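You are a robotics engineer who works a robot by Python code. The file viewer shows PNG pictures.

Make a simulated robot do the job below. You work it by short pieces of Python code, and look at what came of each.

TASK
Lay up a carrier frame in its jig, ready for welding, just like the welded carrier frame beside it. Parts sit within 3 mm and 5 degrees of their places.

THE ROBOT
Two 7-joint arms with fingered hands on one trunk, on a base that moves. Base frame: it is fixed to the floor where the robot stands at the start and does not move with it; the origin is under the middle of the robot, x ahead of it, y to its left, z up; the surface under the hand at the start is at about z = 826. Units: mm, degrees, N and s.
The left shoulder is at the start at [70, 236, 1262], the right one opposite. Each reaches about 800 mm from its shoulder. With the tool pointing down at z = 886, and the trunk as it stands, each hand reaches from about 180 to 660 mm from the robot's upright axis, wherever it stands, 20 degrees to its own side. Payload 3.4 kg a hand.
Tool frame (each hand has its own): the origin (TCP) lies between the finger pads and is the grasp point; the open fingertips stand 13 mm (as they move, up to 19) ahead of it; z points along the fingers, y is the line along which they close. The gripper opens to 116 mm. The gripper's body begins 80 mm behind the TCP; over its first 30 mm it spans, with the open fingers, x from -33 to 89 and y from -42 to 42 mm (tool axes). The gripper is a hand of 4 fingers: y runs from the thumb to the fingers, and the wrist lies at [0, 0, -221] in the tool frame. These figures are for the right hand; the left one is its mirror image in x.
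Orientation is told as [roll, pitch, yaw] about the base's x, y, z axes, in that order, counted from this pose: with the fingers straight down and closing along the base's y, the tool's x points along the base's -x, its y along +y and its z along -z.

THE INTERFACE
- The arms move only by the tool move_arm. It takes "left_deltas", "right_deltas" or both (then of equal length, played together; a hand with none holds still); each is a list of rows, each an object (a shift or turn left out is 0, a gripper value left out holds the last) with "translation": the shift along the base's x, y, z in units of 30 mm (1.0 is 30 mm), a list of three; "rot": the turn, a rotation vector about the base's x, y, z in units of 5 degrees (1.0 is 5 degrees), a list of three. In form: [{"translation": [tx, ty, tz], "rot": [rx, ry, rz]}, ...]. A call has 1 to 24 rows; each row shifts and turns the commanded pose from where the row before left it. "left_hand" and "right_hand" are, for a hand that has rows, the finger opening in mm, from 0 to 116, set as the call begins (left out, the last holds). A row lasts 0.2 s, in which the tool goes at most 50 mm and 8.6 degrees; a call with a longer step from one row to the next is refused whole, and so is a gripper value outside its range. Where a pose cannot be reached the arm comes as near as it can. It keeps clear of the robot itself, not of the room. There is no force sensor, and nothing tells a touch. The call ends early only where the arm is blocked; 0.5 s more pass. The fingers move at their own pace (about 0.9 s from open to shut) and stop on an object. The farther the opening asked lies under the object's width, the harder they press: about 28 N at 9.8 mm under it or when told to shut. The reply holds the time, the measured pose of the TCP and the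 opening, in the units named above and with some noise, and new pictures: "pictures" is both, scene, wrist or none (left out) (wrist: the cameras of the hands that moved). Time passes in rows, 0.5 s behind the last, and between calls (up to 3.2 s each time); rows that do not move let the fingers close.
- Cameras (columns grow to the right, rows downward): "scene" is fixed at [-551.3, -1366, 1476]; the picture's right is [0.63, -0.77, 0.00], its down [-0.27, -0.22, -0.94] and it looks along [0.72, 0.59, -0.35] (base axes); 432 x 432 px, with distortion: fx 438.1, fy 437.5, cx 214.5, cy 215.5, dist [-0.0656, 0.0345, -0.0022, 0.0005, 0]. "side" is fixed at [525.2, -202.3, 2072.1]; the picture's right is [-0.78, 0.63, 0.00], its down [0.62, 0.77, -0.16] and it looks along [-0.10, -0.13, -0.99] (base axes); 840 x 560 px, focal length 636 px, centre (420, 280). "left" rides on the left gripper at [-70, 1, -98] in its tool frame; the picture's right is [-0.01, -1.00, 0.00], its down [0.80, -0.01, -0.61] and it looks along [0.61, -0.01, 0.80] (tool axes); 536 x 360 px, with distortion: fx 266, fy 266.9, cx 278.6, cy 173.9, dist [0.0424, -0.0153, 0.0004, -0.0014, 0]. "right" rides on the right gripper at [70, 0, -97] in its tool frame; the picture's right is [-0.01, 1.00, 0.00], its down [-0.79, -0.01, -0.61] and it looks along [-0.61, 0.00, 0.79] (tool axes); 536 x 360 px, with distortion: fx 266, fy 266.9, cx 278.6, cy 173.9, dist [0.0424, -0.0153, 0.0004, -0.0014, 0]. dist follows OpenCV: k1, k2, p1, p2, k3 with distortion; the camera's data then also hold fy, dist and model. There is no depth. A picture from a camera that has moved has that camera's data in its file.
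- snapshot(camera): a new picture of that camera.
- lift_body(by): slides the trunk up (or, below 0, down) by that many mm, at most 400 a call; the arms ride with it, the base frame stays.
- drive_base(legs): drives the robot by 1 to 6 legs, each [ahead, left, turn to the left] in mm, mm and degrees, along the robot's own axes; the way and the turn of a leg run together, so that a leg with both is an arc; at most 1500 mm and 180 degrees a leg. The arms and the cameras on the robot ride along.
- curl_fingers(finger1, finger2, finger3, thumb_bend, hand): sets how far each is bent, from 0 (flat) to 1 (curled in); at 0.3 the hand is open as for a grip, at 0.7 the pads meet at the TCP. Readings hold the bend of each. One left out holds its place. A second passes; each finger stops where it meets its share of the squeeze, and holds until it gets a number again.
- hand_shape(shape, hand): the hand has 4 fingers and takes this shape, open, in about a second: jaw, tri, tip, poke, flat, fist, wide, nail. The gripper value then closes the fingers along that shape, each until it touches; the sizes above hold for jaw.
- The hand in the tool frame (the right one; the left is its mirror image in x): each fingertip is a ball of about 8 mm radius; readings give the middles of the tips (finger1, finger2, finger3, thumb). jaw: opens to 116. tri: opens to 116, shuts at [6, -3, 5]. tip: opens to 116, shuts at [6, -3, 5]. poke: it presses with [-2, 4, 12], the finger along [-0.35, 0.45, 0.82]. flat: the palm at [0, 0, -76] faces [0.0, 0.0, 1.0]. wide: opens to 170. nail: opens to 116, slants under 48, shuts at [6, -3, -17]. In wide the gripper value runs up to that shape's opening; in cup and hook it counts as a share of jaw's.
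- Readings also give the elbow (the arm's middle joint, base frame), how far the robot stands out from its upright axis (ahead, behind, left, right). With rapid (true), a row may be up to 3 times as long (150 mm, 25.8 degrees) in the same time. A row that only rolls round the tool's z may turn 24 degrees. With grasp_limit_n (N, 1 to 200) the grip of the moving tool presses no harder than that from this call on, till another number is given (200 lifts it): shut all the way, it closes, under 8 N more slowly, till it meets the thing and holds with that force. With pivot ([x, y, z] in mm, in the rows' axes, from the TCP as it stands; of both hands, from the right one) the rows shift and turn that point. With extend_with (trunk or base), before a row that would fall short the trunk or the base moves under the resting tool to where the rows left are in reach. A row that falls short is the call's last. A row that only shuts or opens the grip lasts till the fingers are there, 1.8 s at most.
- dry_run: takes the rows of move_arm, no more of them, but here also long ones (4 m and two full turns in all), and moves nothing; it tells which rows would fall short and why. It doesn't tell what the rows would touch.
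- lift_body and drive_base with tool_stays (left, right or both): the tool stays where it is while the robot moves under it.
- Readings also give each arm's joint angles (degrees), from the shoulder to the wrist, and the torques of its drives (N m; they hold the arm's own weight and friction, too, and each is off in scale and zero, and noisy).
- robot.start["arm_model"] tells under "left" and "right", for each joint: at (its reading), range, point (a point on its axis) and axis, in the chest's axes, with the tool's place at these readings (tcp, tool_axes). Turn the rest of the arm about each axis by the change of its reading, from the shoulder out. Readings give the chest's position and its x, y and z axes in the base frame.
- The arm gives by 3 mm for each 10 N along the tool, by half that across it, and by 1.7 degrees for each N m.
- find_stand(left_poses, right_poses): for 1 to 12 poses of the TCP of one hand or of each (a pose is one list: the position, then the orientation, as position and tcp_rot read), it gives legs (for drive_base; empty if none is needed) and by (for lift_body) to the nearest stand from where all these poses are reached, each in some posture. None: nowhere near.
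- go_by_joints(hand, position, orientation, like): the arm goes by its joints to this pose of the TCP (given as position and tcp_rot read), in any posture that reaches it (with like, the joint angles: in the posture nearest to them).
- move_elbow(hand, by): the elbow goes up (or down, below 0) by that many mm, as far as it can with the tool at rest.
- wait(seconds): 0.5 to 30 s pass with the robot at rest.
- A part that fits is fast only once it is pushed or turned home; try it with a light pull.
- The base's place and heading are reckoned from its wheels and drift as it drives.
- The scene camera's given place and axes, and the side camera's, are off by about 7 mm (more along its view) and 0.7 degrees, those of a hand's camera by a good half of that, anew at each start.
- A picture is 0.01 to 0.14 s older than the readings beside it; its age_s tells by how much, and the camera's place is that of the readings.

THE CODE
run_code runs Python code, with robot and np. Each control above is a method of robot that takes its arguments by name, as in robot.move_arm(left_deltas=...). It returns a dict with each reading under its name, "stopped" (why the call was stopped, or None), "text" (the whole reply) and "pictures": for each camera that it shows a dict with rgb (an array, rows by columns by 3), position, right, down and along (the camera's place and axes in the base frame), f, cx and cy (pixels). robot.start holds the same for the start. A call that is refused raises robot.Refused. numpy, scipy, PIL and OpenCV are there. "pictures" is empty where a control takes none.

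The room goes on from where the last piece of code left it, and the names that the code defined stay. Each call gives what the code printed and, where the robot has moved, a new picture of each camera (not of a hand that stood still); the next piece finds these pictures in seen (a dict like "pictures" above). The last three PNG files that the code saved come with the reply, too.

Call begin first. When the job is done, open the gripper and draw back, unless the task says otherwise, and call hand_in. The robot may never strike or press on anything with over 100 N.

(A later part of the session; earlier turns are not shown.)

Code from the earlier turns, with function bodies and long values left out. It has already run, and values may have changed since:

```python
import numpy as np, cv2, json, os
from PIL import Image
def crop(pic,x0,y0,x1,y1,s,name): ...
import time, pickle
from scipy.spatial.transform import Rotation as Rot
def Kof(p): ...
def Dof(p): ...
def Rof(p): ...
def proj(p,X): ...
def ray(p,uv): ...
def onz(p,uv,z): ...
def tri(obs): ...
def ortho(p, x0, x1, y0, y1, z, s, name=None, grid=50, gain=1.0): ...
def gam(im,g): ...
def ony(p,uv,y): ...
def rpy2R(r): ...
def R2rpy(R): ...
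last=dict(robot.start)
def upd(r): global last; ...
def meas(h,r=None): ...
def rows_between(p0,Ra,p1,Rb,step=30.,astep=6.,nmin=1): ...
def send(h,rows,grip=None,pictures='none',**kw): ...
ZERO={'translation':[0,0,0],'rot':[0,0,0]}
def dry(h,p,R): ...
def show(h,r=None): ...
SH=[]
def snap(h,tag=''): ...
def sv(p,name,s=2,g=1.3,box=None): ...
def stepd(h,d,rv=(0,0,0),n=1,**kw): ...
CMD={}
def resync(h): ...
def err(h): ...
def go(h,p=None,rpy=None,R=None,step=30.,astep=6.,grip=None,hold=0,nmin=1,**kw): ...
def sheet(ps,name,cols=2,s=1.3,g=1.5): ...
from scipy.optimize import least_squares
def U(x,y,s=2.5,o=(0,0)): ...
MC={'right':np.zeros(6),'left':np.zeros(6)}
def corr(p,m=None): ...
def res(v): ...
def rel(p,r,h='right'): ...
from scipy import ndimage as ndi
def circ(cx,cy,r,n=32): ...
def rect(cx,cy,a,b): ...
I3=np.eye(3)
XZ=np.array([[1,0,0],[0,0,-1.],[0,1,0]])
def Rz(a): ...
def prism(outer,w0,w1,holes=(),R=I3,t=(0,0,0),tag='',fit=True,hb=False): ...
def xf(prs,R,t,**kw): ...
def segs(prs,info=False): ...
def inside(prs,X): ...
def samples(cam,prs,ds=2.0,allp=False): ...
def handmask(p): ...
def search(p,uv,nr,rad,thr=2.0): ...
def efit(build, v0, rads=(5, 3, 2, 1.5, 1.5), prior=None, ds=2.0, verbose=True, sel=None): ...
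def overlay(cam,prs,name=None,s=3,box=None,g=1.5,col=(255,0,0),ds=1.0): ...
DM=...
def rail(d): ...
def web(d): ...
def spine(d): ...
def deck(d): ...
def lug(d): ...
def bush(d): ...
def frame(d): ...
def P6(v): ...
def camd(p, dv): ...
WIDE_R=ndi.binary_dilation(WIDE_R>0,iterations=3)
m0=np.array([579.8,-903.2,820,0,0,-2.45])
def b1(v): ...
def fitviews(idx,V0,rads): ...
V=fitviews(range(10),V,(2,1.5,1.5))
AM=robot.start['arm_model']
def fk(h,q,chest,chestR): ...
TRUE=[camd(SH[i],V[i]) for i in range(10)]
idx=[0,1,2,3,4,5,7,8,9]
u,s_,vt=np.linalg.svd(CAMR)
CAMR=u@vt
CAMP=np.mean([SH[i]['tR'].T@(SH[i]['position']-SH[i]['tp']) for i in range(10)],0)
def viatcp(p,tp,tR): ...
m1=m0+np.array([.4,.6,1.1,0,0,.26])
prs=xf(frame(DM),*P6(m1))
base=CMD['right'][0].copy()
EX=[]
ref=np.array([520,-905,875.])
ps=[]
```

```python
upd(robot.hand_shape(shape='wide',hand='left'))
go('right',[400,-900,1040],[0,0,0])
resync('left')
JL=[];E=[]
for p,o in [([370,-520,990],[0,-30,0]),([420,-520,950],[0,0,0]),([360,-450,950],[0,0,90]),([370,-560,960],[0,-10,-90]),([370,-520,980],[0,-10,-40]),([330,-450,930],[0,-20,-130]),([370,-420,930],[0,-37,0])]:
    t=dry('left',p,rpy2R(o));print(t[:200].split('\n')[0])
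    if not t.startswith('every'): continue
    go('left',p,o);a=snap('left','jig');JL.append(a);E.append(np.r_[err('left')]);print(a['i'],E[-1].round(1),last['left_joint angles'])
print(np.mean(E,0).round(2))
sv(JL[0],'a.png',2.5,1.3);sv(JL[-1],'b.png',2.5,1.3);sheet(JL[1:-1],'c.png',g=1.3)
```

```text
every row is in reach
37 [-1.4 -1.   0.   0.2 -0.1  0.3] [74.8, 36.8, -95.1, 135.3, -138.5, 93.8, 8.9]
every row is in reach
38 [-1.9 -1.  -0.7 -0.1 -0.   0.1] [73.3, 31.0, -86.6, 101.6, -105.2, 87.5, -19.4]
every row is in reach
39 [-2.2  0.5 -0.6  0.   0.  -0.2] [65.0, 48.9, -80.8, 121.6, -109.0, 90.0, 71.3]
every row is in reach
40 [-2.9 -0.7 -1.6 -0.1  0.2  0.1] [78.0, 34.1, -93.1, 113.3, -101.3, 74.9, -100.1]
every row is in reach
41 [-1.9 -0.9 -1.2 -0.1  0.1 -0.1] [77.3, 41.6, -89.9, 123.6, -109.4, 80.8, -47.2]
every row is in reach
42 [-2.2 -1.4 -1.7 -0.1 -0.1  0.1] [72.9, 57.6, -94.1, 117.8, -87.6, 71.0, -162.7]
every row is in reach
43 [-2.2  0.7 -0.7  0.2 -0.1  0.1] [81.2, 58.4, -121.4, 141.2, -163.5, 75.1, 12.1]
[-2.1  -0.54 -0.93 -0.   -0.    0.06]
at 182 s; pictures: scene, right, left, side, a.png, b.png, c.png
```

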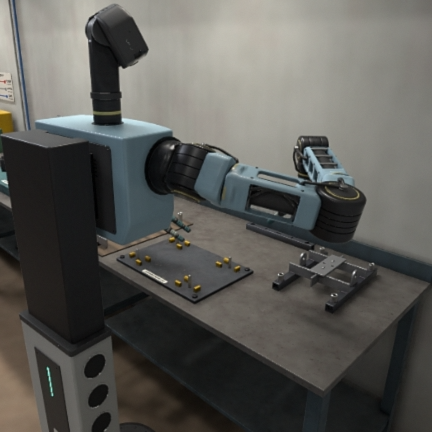

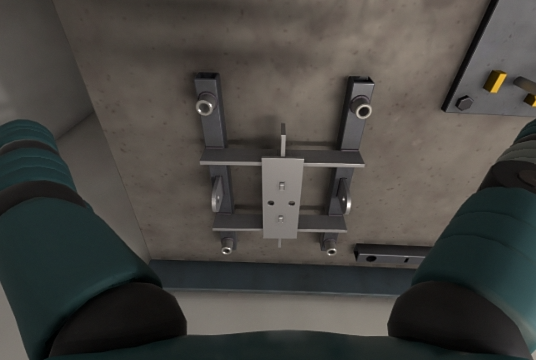

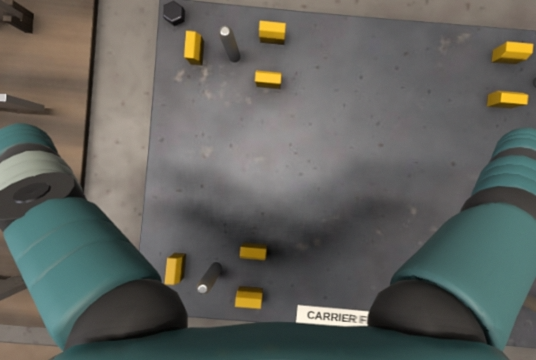

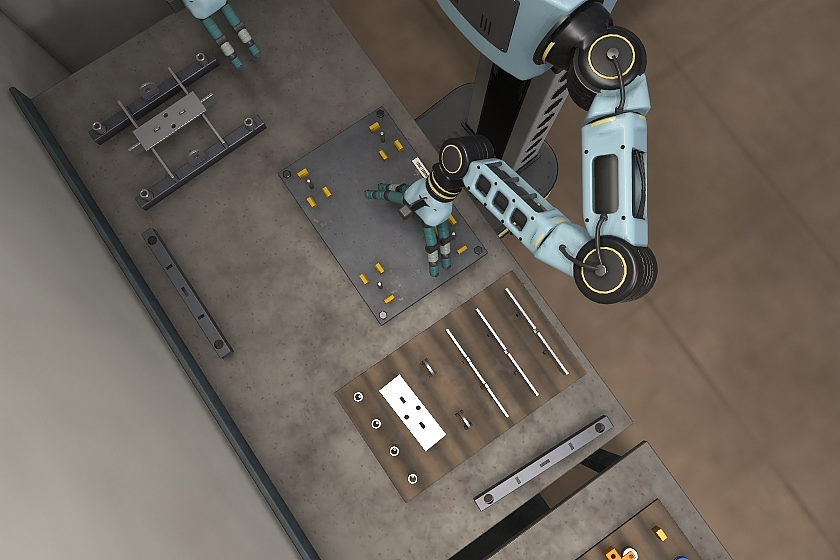

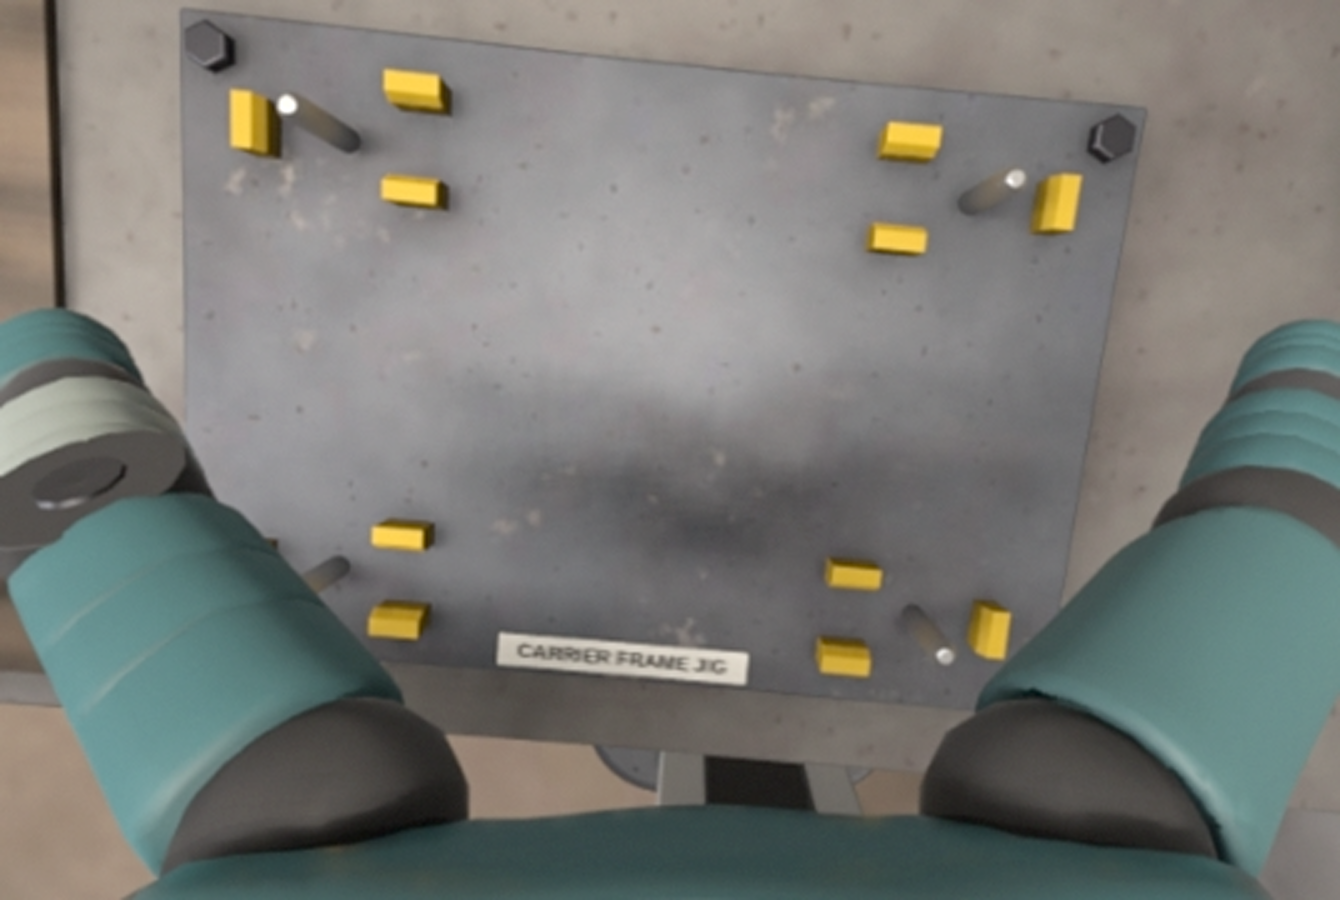

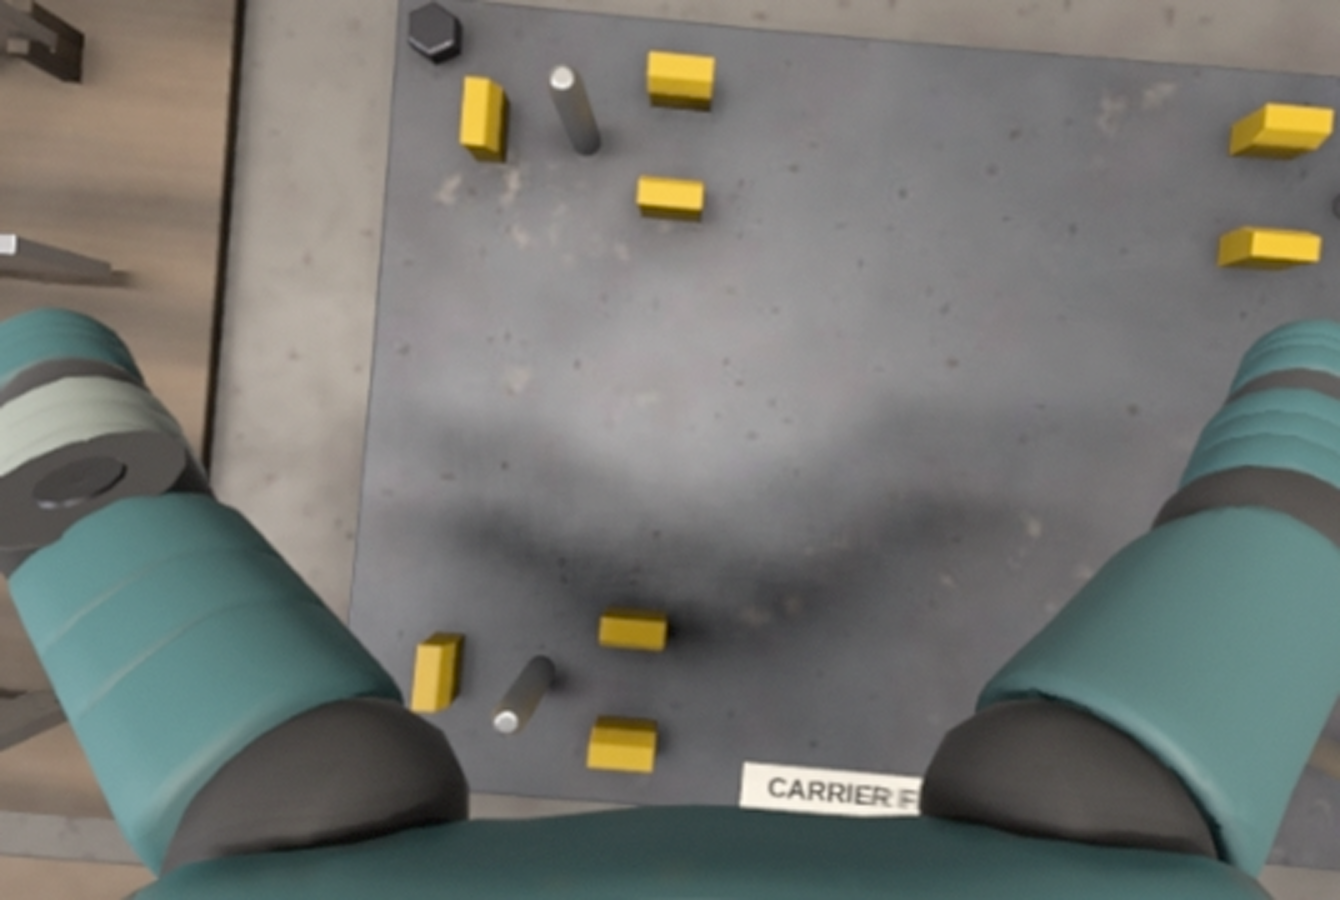

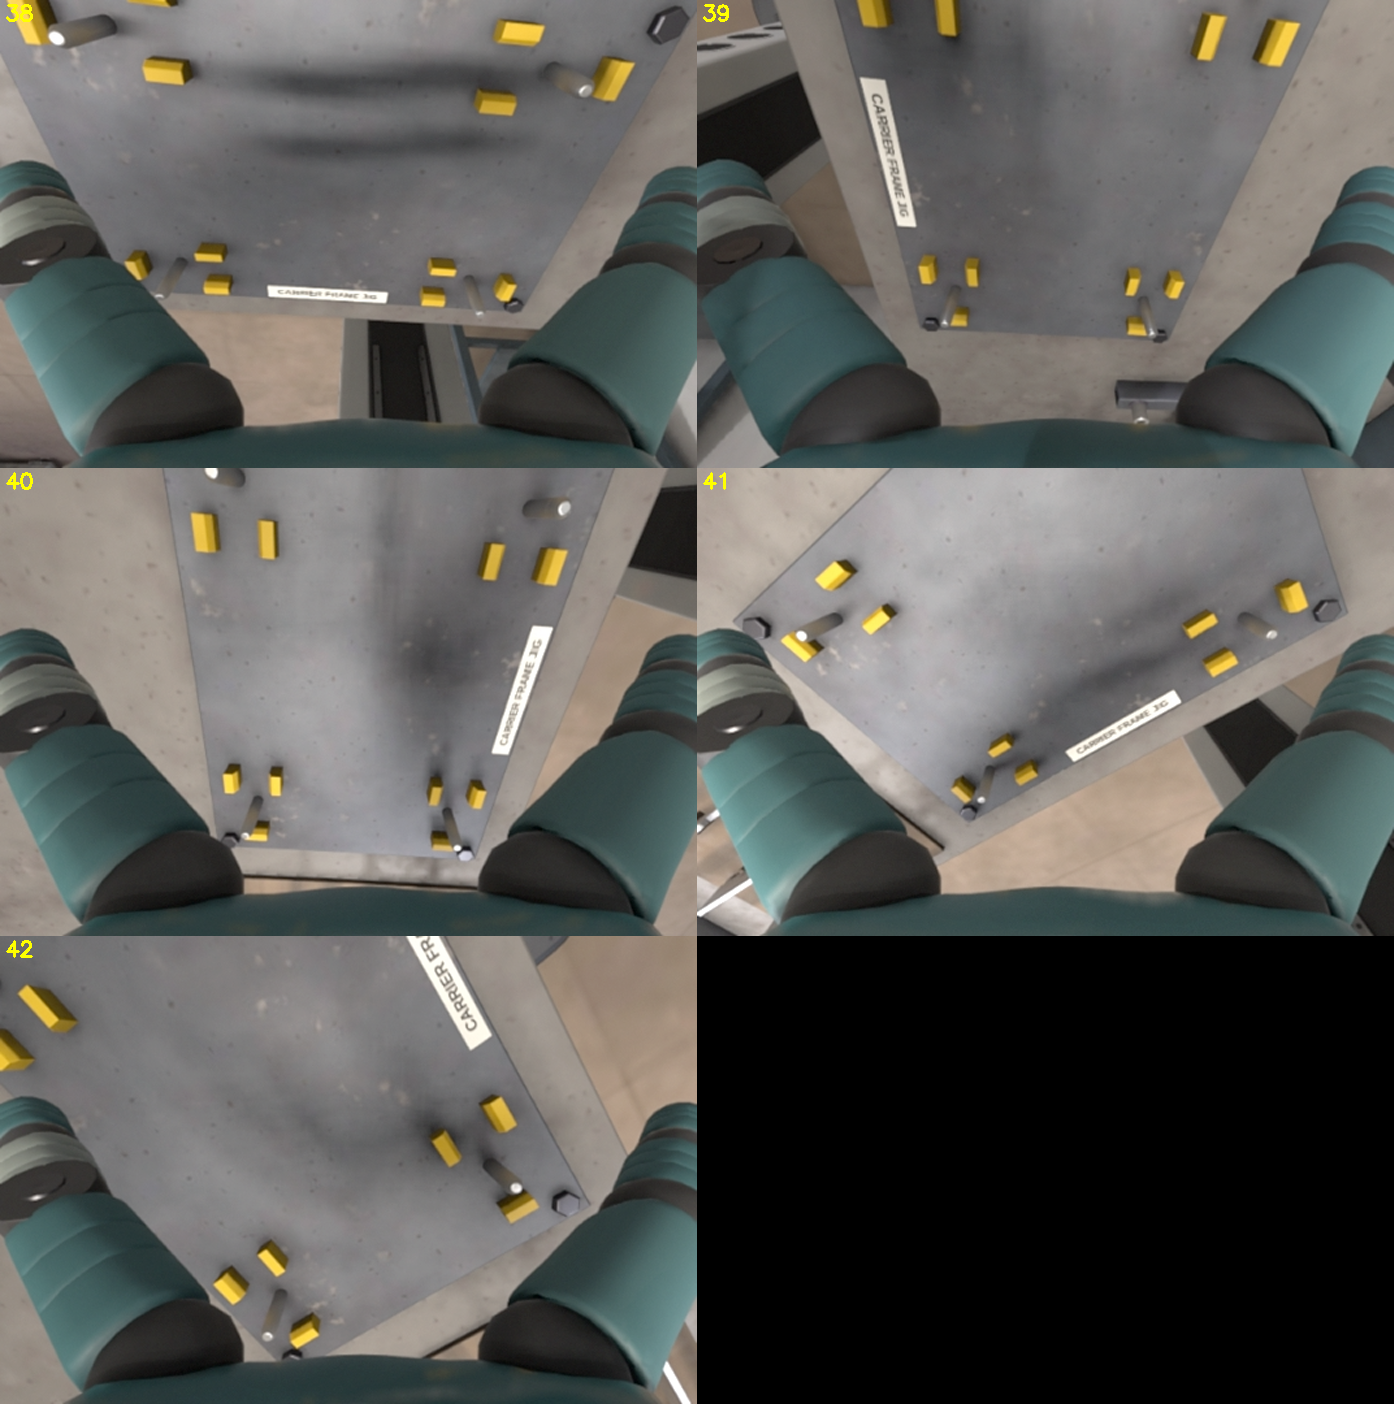

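```python
CMD['left'][0]+=np.array([-2.1,-.5,-.9])
o=lambda x,y,c,r:U(x-697*c,y-468*r,1.3)
print('pin FL',tri([(SH[37],U(288,104)),(SH[43],U(562,77)),(SH[38],o(56,37,0,0)),(SH[41],o(802,635,1,1))]))
print('pin FR',tri([(SH[37],U(1016,178)),(SH[38],o(584,89,0,0)),(SH[40],o(211,472,0,1))]))
print('pin NR',tri([(SH[37],U(945,656)),(SH[40],o(564,508,0,1))]))
print('pin NL',tri([(SH[43],U(506,721)),(SH[42],o(516,1187,0,2))]))
print('label',tri([(SH[37],U(499,633)),(SH[43],U(745,762)),(SH[38],o(269,286,0,0)),(SH[42],o(471,1050,0,2))]))
z=830
print(onz(SH[37],[U(181,9),U(1146,108),U(499,633),U(748,653),U(747,685),U(497,664),U(350,143),U(969,204),U(911,612),U(341,566)],z).round(1))
print(onz(SH[37],[U(384,69),U(441,74),U(384,85),U(383,175),U(438,179),U(231,89),U(230,148),U(251,91)],z+12).round(1))
crop(SH[43]['rgb'],160,0,310,110,8,'a.png');crop(SH[38]['rgb'],350,0,536,110,7,'b.png')
```

```text
pin FL (array([ 458.3848238 , -384.24446236,  868.49781727]), [array([ 0. , -0.5]), array([1. , 1.1]), array([-2.1, -1.1]), array([0.6, 0.5])])
pin FR (array([ 439.21916479, -629.3416037 ,  869.35132178]), [array([ 1. , -1.4]), array([-0.3, -0.1]), array([2.1, 0.9])])
pin NR (array([ 265.76667869, -617.0598786 ,  863.52435849]), [array([-0.2, -0.8]), array([ 1.2, -0.1])])
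pin NL (array([ 285.73893926, -368.77158868,  865.35527022]), [array([-0.3,  0.4]), array([-0.5, -0.1])])
label (array([ 256.44249115, -437.50621824,  829.01242734]), [array([0.6, 0.2]), array([0.6, 1.3]), array([-2.1, -0.6]), array([-1.2, -1.1])])
[[ 503.3 -324.9  830. ]
 [ 473.8 -694.1  830. ]
 [ 257.1 -437.1  830. ]
 [ 249.1 -545.   830. ]
 [ 234.5 -544.9  830. ]
 [ 243.1 -436.   830. ]
 [ 457.  -384.7  830. ]
 [ 437.9 -628.7  830. ]
 [ 268.7 -614.9  830. ]
 [ 286.4 -371.4  830. ]]
[[ 479.7 -404.7  842. ]
 [ 478.5 -425.3  842. ]
 [ 474.2 -404.3  842. ]
 [ 442.6 -402.1  842. ]
 [ 441.7 -422.5  842. ]
 [ 471.3 -348.8  842. ]
 [ 450.8 -346.6  842. ]
 [ 470.8 -355.9  842. ]]
at 182 s; pictures: a.png, b.png
```

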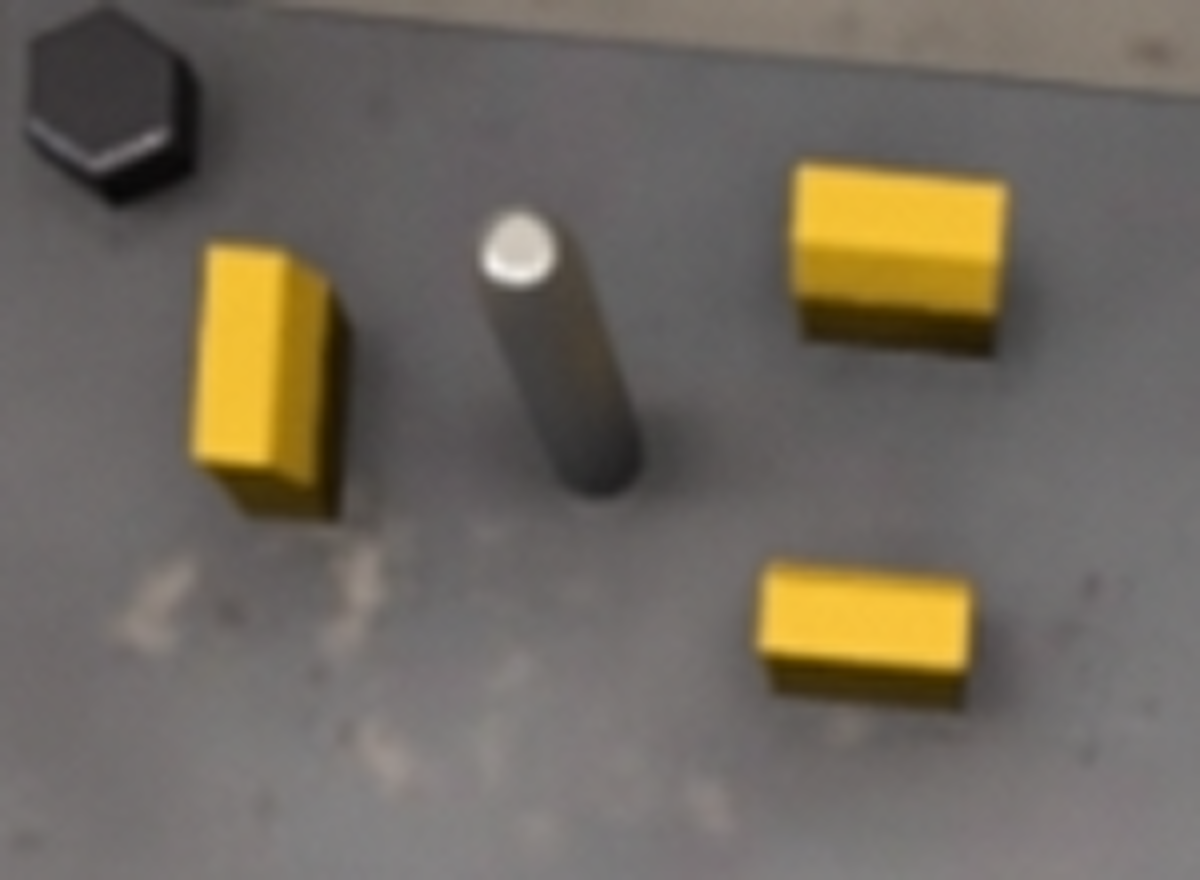

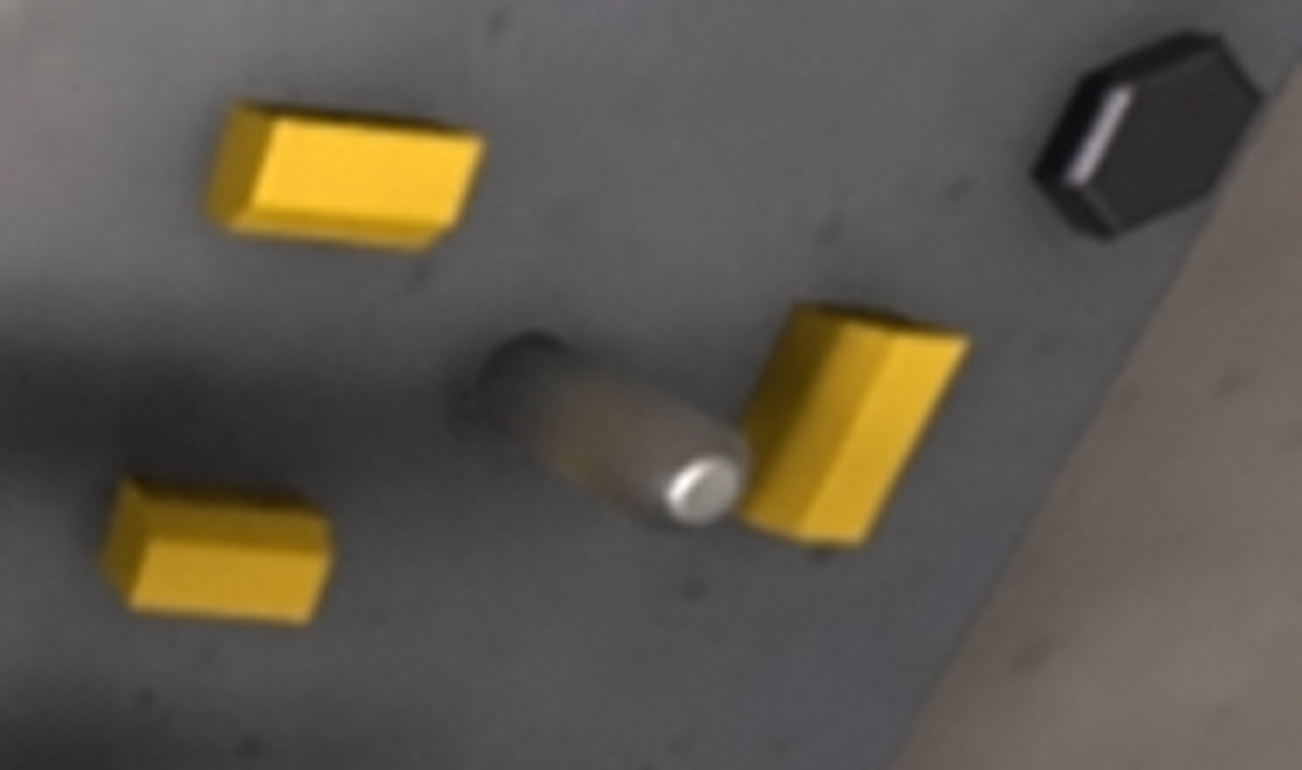

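```python
JD=dict(PX=255,PY=375,PT=8,BH=14,BW=10,BC=3,BV=8,BLn=20,GS=13.2,BY=95,EY=150.7,PR=4.5,PH=40,PTR=2.8,PC=5,LX=-117,LW=14,LL=110,LY=0,GA=175,HS=250,HX=114,HY=174,HR=8.5,HH=5)
def jig(d):
    o=[prism(rect(0,0,d['PX'],d['PY']),-d['PT'],0,[rect(d['LX'],d['LY'],d['LW'],d['LL'])],tag='plate')]
    prof=[(0,0),(d['BW'],0),(d['BW'],d['BH']),(d['BC'],d['BH']),(0,d['BV'])]
    blk=[prism(prof,-d['BLn']/2,d['BLn']/2,R=XZ,tag='blk')]
    for sx in(-1,1):
        for sy in(-1,1):
            x=sx*d['GA']/2
            o+=xf(blk,I3,(x+d['GS'],sy*d['BY'],0))+xf(blk,RZ180,(x-d['GS'],sy*d['BY'],0))+xf(blk,RZ90 if sy>0 else RZ90.T,(x,sy*d['EY'],0))
            o.append(prism(circ(x,sy*d['HS']/2,d['PR'],24),0,d['PH']-d['PC'],tag='pin'))
            o.append(prism(circ(x,sy*d['HS']/2,d['PTR'],24),d['PH']-.2,d['PH'],tag='pintop'))
    return o
RZ90=Rz(90);RZ180=Rz(180)
j0=np.array([362.3,-500,827,0,0,-4.5])
WIDE_L=np.zeros((360,536),np.uint8)
cv2.fillPoly(WIDE_L,[np.array([(0,124),(25,121),(55,143),(76,178),(87,200),(161,278),(188,312),(188,325),(280,320),(367,324),(368,300),(392,275),(460,210),(490,155),(515,127),(535,125),(535,359),(0,359)])],1);WIDE_L=ndi.binary_dilation(WIDE_L>0,iterations=3)
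for p in JL: p['mask']=WIDE_L
def seljig(k,prs,ID,uv):
    tg=np.array([p['tag'] for p in prs])[ID[:,0]]
    return ~(((tg=='pin')&(ID[:,2]==0))|((tg=='pintop')&(ID[:,2]>0)))
def pri(v): return np.r_[v[:3]/4,v[3:]/.5]*.5
prs=xf(jig(JD),*P6(j0))
VJ=[efit(lambda v:[(camd(p,v),prs)],np.zeros(6),rads=(8,6,4,3,2),prior=pri,sel=seljig,ds=1.5)[0] for p in JL]
print(np.round(VJ,1))
overlay(camd(JL[0],VJ[0]),prs,'a.png',2.7,g=1.1);overlay(camd(JL[3],VJ[3]),prs,'b.png',2.7,g=1.1);None
```

```text
n [1779] rms 0.382
n [1637] rms 0.368
n [1458] rms 0.385
n [1636] rms 0.386
n [1523] rms 0.364
n [1230] rms 0.392
n [1337] rms 0.394
[[ 1.9  1.   1.6 -0.3  0.4  0. ]
 [ 2.7  1.6  0.4 -0.1  0.2  0.1]
 [ 2.2  4.3 -3.1 -0.7  0.4  0.1]
 [-3.6 -1.6 -0.6  0.3 -0.3 -0. ]
 [ 0.1 -0.6 -1.7  0.2  0.1  0.1]
 [-1.8 -0.3 -1.5  0.1 -0.5  0.1]
 [ 3.9  1.9 -0.5 -0.4  1.2  0. ]]
at 182 s; pictures: a.png, b.png
```

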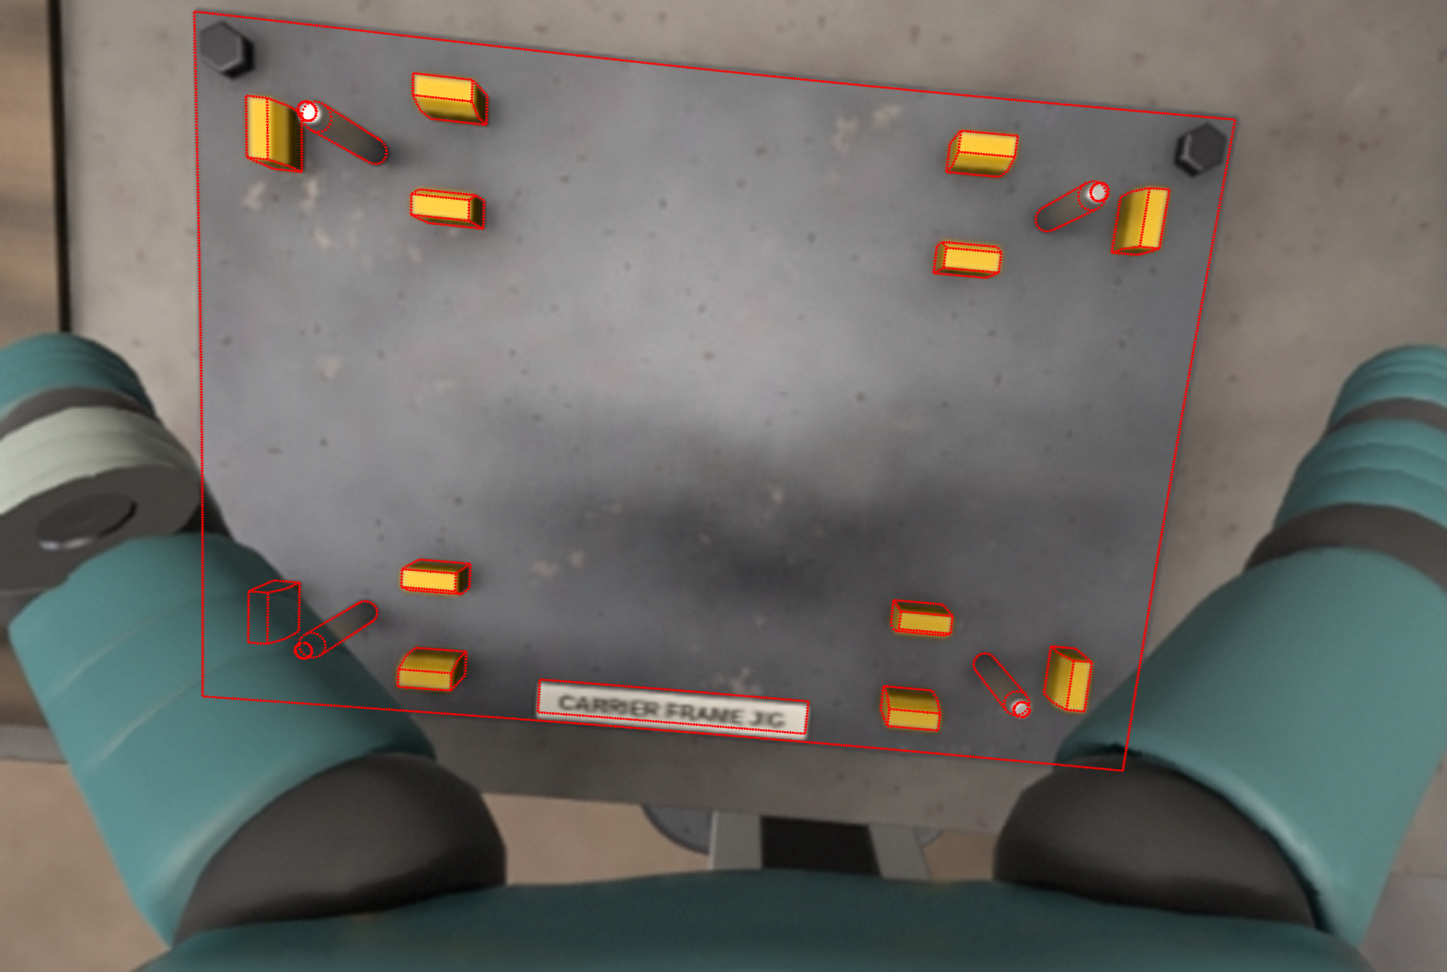

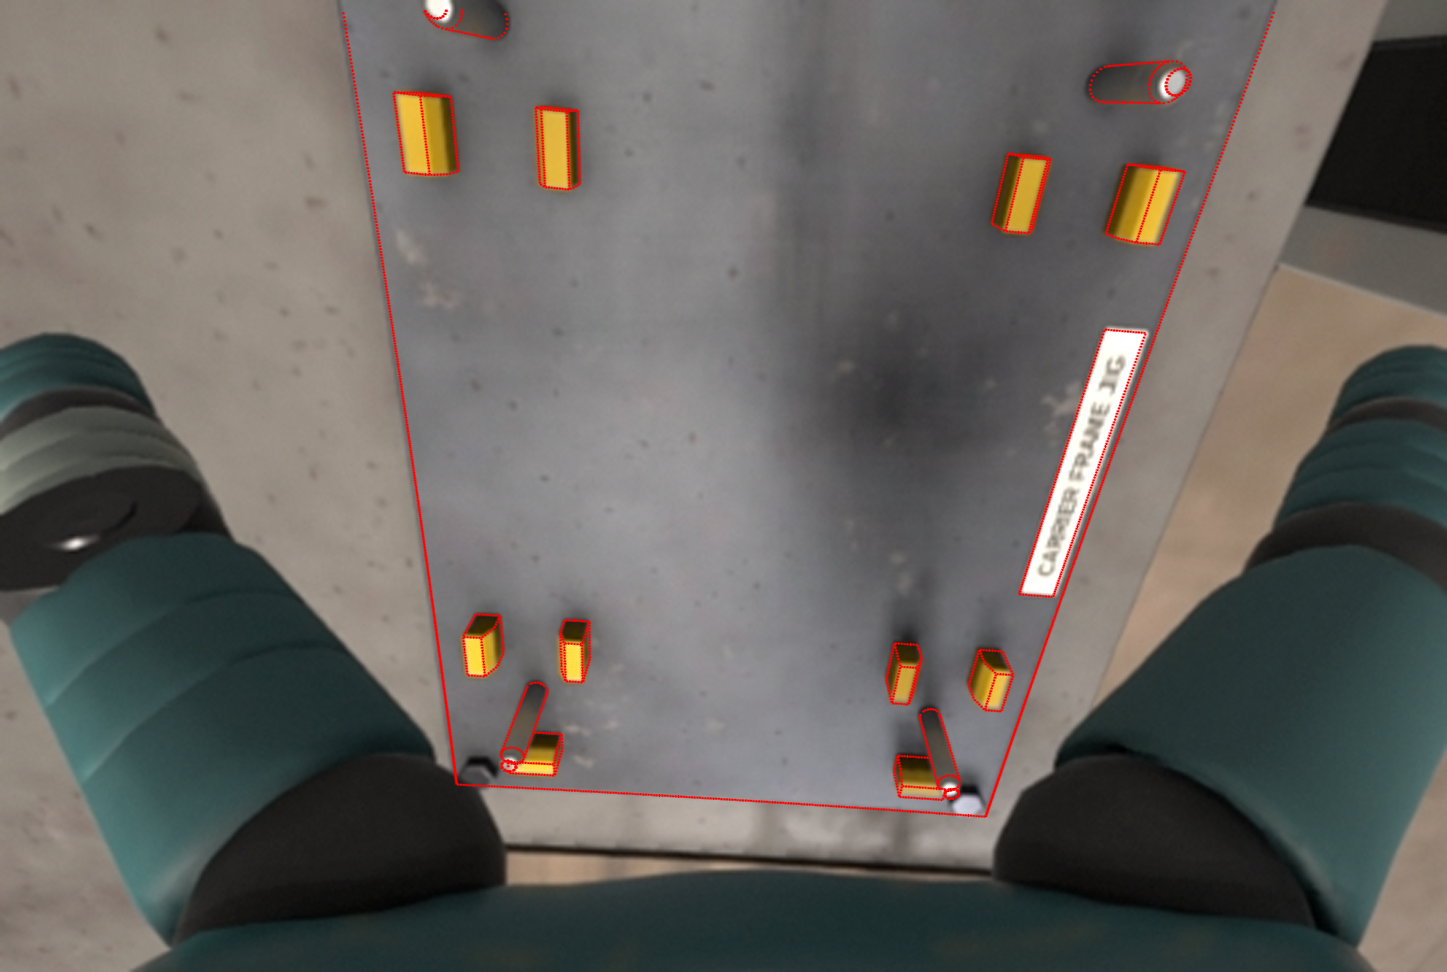

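```python
GAMS=1.0
def search(p,uv,nr,rad,thr=1.5):
    im=p['rgb'].astype(np.float32)
    ss=np.arange(-rad-1.5,rad+1.51,.25);tg=np.c_[nr[:,1],-nr[:,0]];pr=0
    for k in(-1,0,1):
        Q=(uv[:,None]+nr[:,None]*ss[None,:,None]+tg[:,None]*k).astype(np.float32)
        pr=pr+cv2.remap(im,Q[...,0],Q[...,1],cv2.INTER_CUBIC,borderMode=cv2.BORDER_REPLICATE)/3
    g=np.sqrt((ndi.gaussian_filter1d(pr,1.6,axis=1,order=1,mode='nearest')**2).mean(2))*4
    pk=(g[:,1:-1]>=g[:,:-2])&(g[:,1:-1]>g[:,2:])&(np.abs(ss[1:-1])<=rad)
    sc=np.where(pk,np.minimum(g[:,1:-1],25)**.7*np.exp(-.5*(ss[1:-1]/(rad*.6))**2),0)
    i=sc.argmax(1)+1;r=np.arange(len(uv));a,b,c=g[r,i-1],g[r,i],g[r,i+1]
    off=ss[i]+.25*np.clip(.5*(a-c)/(a-2*b+c-1e-9),-1,1)
    w=np.where((sc.max(1)>0)&(b>thr),np.minimum(b/10,1),0)
    if p.get('hand') in('left','right'):
        w=w*~handmask(p)[np.round(uv[:,1]).astype(int),np.round(uv[:,0]).astype(int)]
    return uv+nr*off[:,None],w
JD.update(LX=-118,LW=16,PH=38.5,PC=4)
jk=['PX','PY','BH','BW','BC','BV','BLn','GS','BY','EY','PR','PH','PTR','LX','LW','LL','LY']
def b3(v):
    prs=xf(jig(dict(JD,**dict(zip(jk,v[:len(jk)])))),*P6(j0));return [(camd(p,w),prs) for p,w in zip(JL,v[len(jk):].reshape(-1,6))]
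t=time.time()
v,sd=efit(b3,np.r_[[JD[k] for k in jk],np.ravel(VJ)],rads=(2.5,2,1.5),sel=seljig,ds=2)
JD.update(zip(jk,v));VJ=v[len(jk):].reshape(-1,6);print({k:round(float(JD[k]),2) for k in jk},time.time()-t);print(VJ.round(2))
CP={'right':CAMP};CR={'right':CAMR}
u,s_,vt=np.linalg.svd(np.mean([Rof(p)@p['tR'] for p in JL],0));CR['left']=u@vt;CP['left']=np.mean([p['tR'].T@(p['position']-p['tp']) for p in JL],0);print(CP)
def viatcp(p,tp,tR):
    h=p['hand'];q=dict(p);q['position']=tp+tR@CP[h];q['right'],q['down'],q['along']=CR[h]@tR.T;return q
def blend(p):
    a=viatcp(p,p['tp'],p['tR']);q=dict(p);q['position']=(a['position']+p['position'])/2
    u,s_,vt=np.linalg.svd(Rof(a)+Rof(p));q['right'],q['down'],q['along']=u@vt;return q
def handeye(src,TRUE,c0):
    def f(v):
        Rw=Rot.from_rotvec(v[9:12],degrees=True).as_matrix();out=[]
        for S,T in zip(src,TRUE):
            c=corr(S,v[:6]);tp=Rw@(T['position']-c0)+c0+v[6:9];TR=Rof(T)@Rw.T
            out.append(np.r_[tp-c['position'],Rot.from_matrix(TR.T@Rof(c)).as_rotvec(degrees=True)*6])
        return np.r_[np.concatenate(out),v[:3]/2.5*.5,v[9:11]/.3*.5]
    s=least_squares(f,np.zeros(12));rr=s.fun[:-5].reshape(-1,6)/[1,1,1,6,6,6]
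    print(s.x.round(2),'sd',rr.std(0).round(2),'+-',(np.sqrt(np.diag(np.linalg.inv(s.jac.T@s.jac)))*.5).round(2)[:6]);return s.x
TJ=[camd(p,w) for p,w in zip(JL,VJ)]
handeye(JL,TJ,j0[:3]);x=handeye([blend(p) for p in JL],TJ,j0[:3]);MC['left']=x[:6];j1=j0+x[6:];print(j1)
```

```text
n [1317, 1227, 1108, 1210, 1143, 922, 976] rms 0.205
{'PX': 258.42, 'PY': 378.21, 'BH': 13.88, 'BW': 10.01, 'BC': 2.74, 'BV': 8.79, 'BLn': 19.98, 'GS': 13.05, 'BY': 95.03, 'EY': 150.56, 'PR': 4.92, 'PH': 39.15, 'PTR': 2.88, 'LX': -119.13, 'LW': 14.56, 'LL': 110.64, 'LY': -0.09} 67.48209047317505
[[ 0.87  0.25  1.87 -0.18  0.18  0.04]
 [ 3.42  1.54  0.01 -0.09  0.36  0.03]
 [-0.05  3.98  0.26 -0.36  0.01  0.17]
 [-1.73 -1.51  0.92  0.27  0.12  0.02]
 [ 0.59 -1.7  -0.02  0.25  0.26  0.06]
 [-1.68 -0.77  1.32  0.17 -0.24 -0.02]
 [ 0.15  1.28  0.42 -0.17  0.3   0.08]]
{'right': array([ 69.72574904,   0.41270718, -97.62468402]), 'left': array([-69.42278865,   0.2333152 , -96.22132953])}
[ 0.28 -0.79 -4.39  0.32 -0.09  0.12  0.56 -0.76  3.    0.05  0.01  0.09] sd [0.49 0.58 0.52 0.05 0.07 0.06] +- [0.26 0.38 0.74 0.04 0.06 0.1 ]
[ 0.37 -0.18 -5.52  0.33 -0.06  0.02  0.26 -0.56  4.32  0.05  0.03 -0.02] sd [0.39 0.58 0.26 0.05 0.05 0.05] +- [0.26 0.37 0.74 0.04 0.06 0.1 ]
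[ 3.62559619e+02 -5.00563873e+02  8.31315142e+02  5.27639754e-02
  3.13425309e-02 -4.52224443e+00]
at 182 s; pictures: none, as the robot has not moved
```

```python
go('left',[380,-480,1000],[0,-10,0])
go('right',[380,-860,1000],[0,25,0])
FT={}
for h in('left','right'):
    upd(robot.hand_shape(shape='jaw',hand=h));FT[h]=[]
    for w in(116,90,60,35,12):
        tp=[]
        r=send(h,[ZERO]*6,grip=w);p=snap(h,'tips');p['w']=last[h+'_grip_width'];FT[h].append(p);print(h,w,p['w'],p['tips'])
def sphere_pts(c,r,cam,angs):
    d=c-cam['position'];L=np.linalg.norm(d);d/=L;R=Rof(cam);a=R[0]-d*(R[0]@d);a/=np.linalg.norm(a);b=np.cross(d,a)
    return c-d*r*r/L+r*np.sqrt(1-(r/L)**2)*(np.cos(angs)[:,None]*a+np.sin(angs)[:,None]*b)
def toolcam(p,m=None):
    h=p['hand'];q=dict(p);q['position']=CP[h].copy();q['right'],q['down'],q['along']=CR[h];return corr(q,m)
ims=[]
for h in('left','right'):
    for p in (FT[h][0],FT[h][3]):
        c=toolcam(p);im=cv2.resize(gam(p['rgb'],1.4)[80:240],None,fx=2.8,fy=2.8,interpolation=cv2.INTER_CUBIC)
        for t_ in p['tips']:
            t_=np.array([19*np.sign(t_[0]),np.sign(t_[1])*(p['w']/2+8),4.5])
            for q in (proj(c,sphere_pts(t_,8,c,np.arange(40)/40*2*np.pi))-[0,80]+.5)*2.8-.5: cv2.circle(im,(int(q[0]),int(q[1])),1,(255,0,0),-1)
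        ims.append(im)
Image.fromarray(np.vstack(ims[:2])).save('a.png');Image.fromarray(np.vstack(ims[2:])).save('b.png')
```

```text
left 116 115.4 [[-19.6, 67.2, 3.8], [19.2, 67.0, 4.6], [18.7, -67.6, 3.5], [-19.4, -66.3, 3.6]]
left 90 89.2 [[-19.3, 52.0, 5.0], [19.3, 51.8, 6.0], [19.1, -53.2, 5.5], [-18.6, -53.6, 3.5]]
left 60 59.4 [[-19.6, 37.1, 5.5], [18.9, 36.6, 5.0], [19.5, -37.5, 4.7], [-18.9, -38.1, 4.9]]
left 35 34.5 [[-18.1, 25.0, 5.5], [18.8, 25.7, 5.5], [18.8, -24.8, 4.8], [-19.4, -26.2, 5.3]]
left 12 12.8 [[-19.5, 14.1, 4.1], [18.7, 13.2, 3.7], [19.0, -13.9, 4.8], [-19.6, -14.4, 4.7]]
right 116 114.7 [[19.5, 66.1, 4.6], [-19.2, 66.1, 3.8], [-19.1, -66.3, 5.5], [19.4, -65.6, 4.3]]
right 90 88.5 [[19.4, 53.1, 5.3], [-18.3, 53.0, 4.6], [-18.9, -53.2, 4.8], [19.1, -51.6, 3.9]]
right 60 59.4 [[19.2, 37.7, 4.8], [-18.2, 38.8, 5.4], [-19.2, -38.4, 5.2], [19.3, -38.0, 3.8]]
right 35 34.2 [[19.4, 25.0, 5.1], [-18.7, 25.0, 4.7], [-19.3, -26.0, 5.3], [18.4, -25.6, 4.6]]
right 12 11.8 [[18.9, 14.6, 5.1], [-18.9, 14.2, 3.3], [-18.6, -14.5, 3.8], [18.9, -13.2, 4.4]]
at 211 s; pictures: scene, right, left, side, a.png, b.png
```

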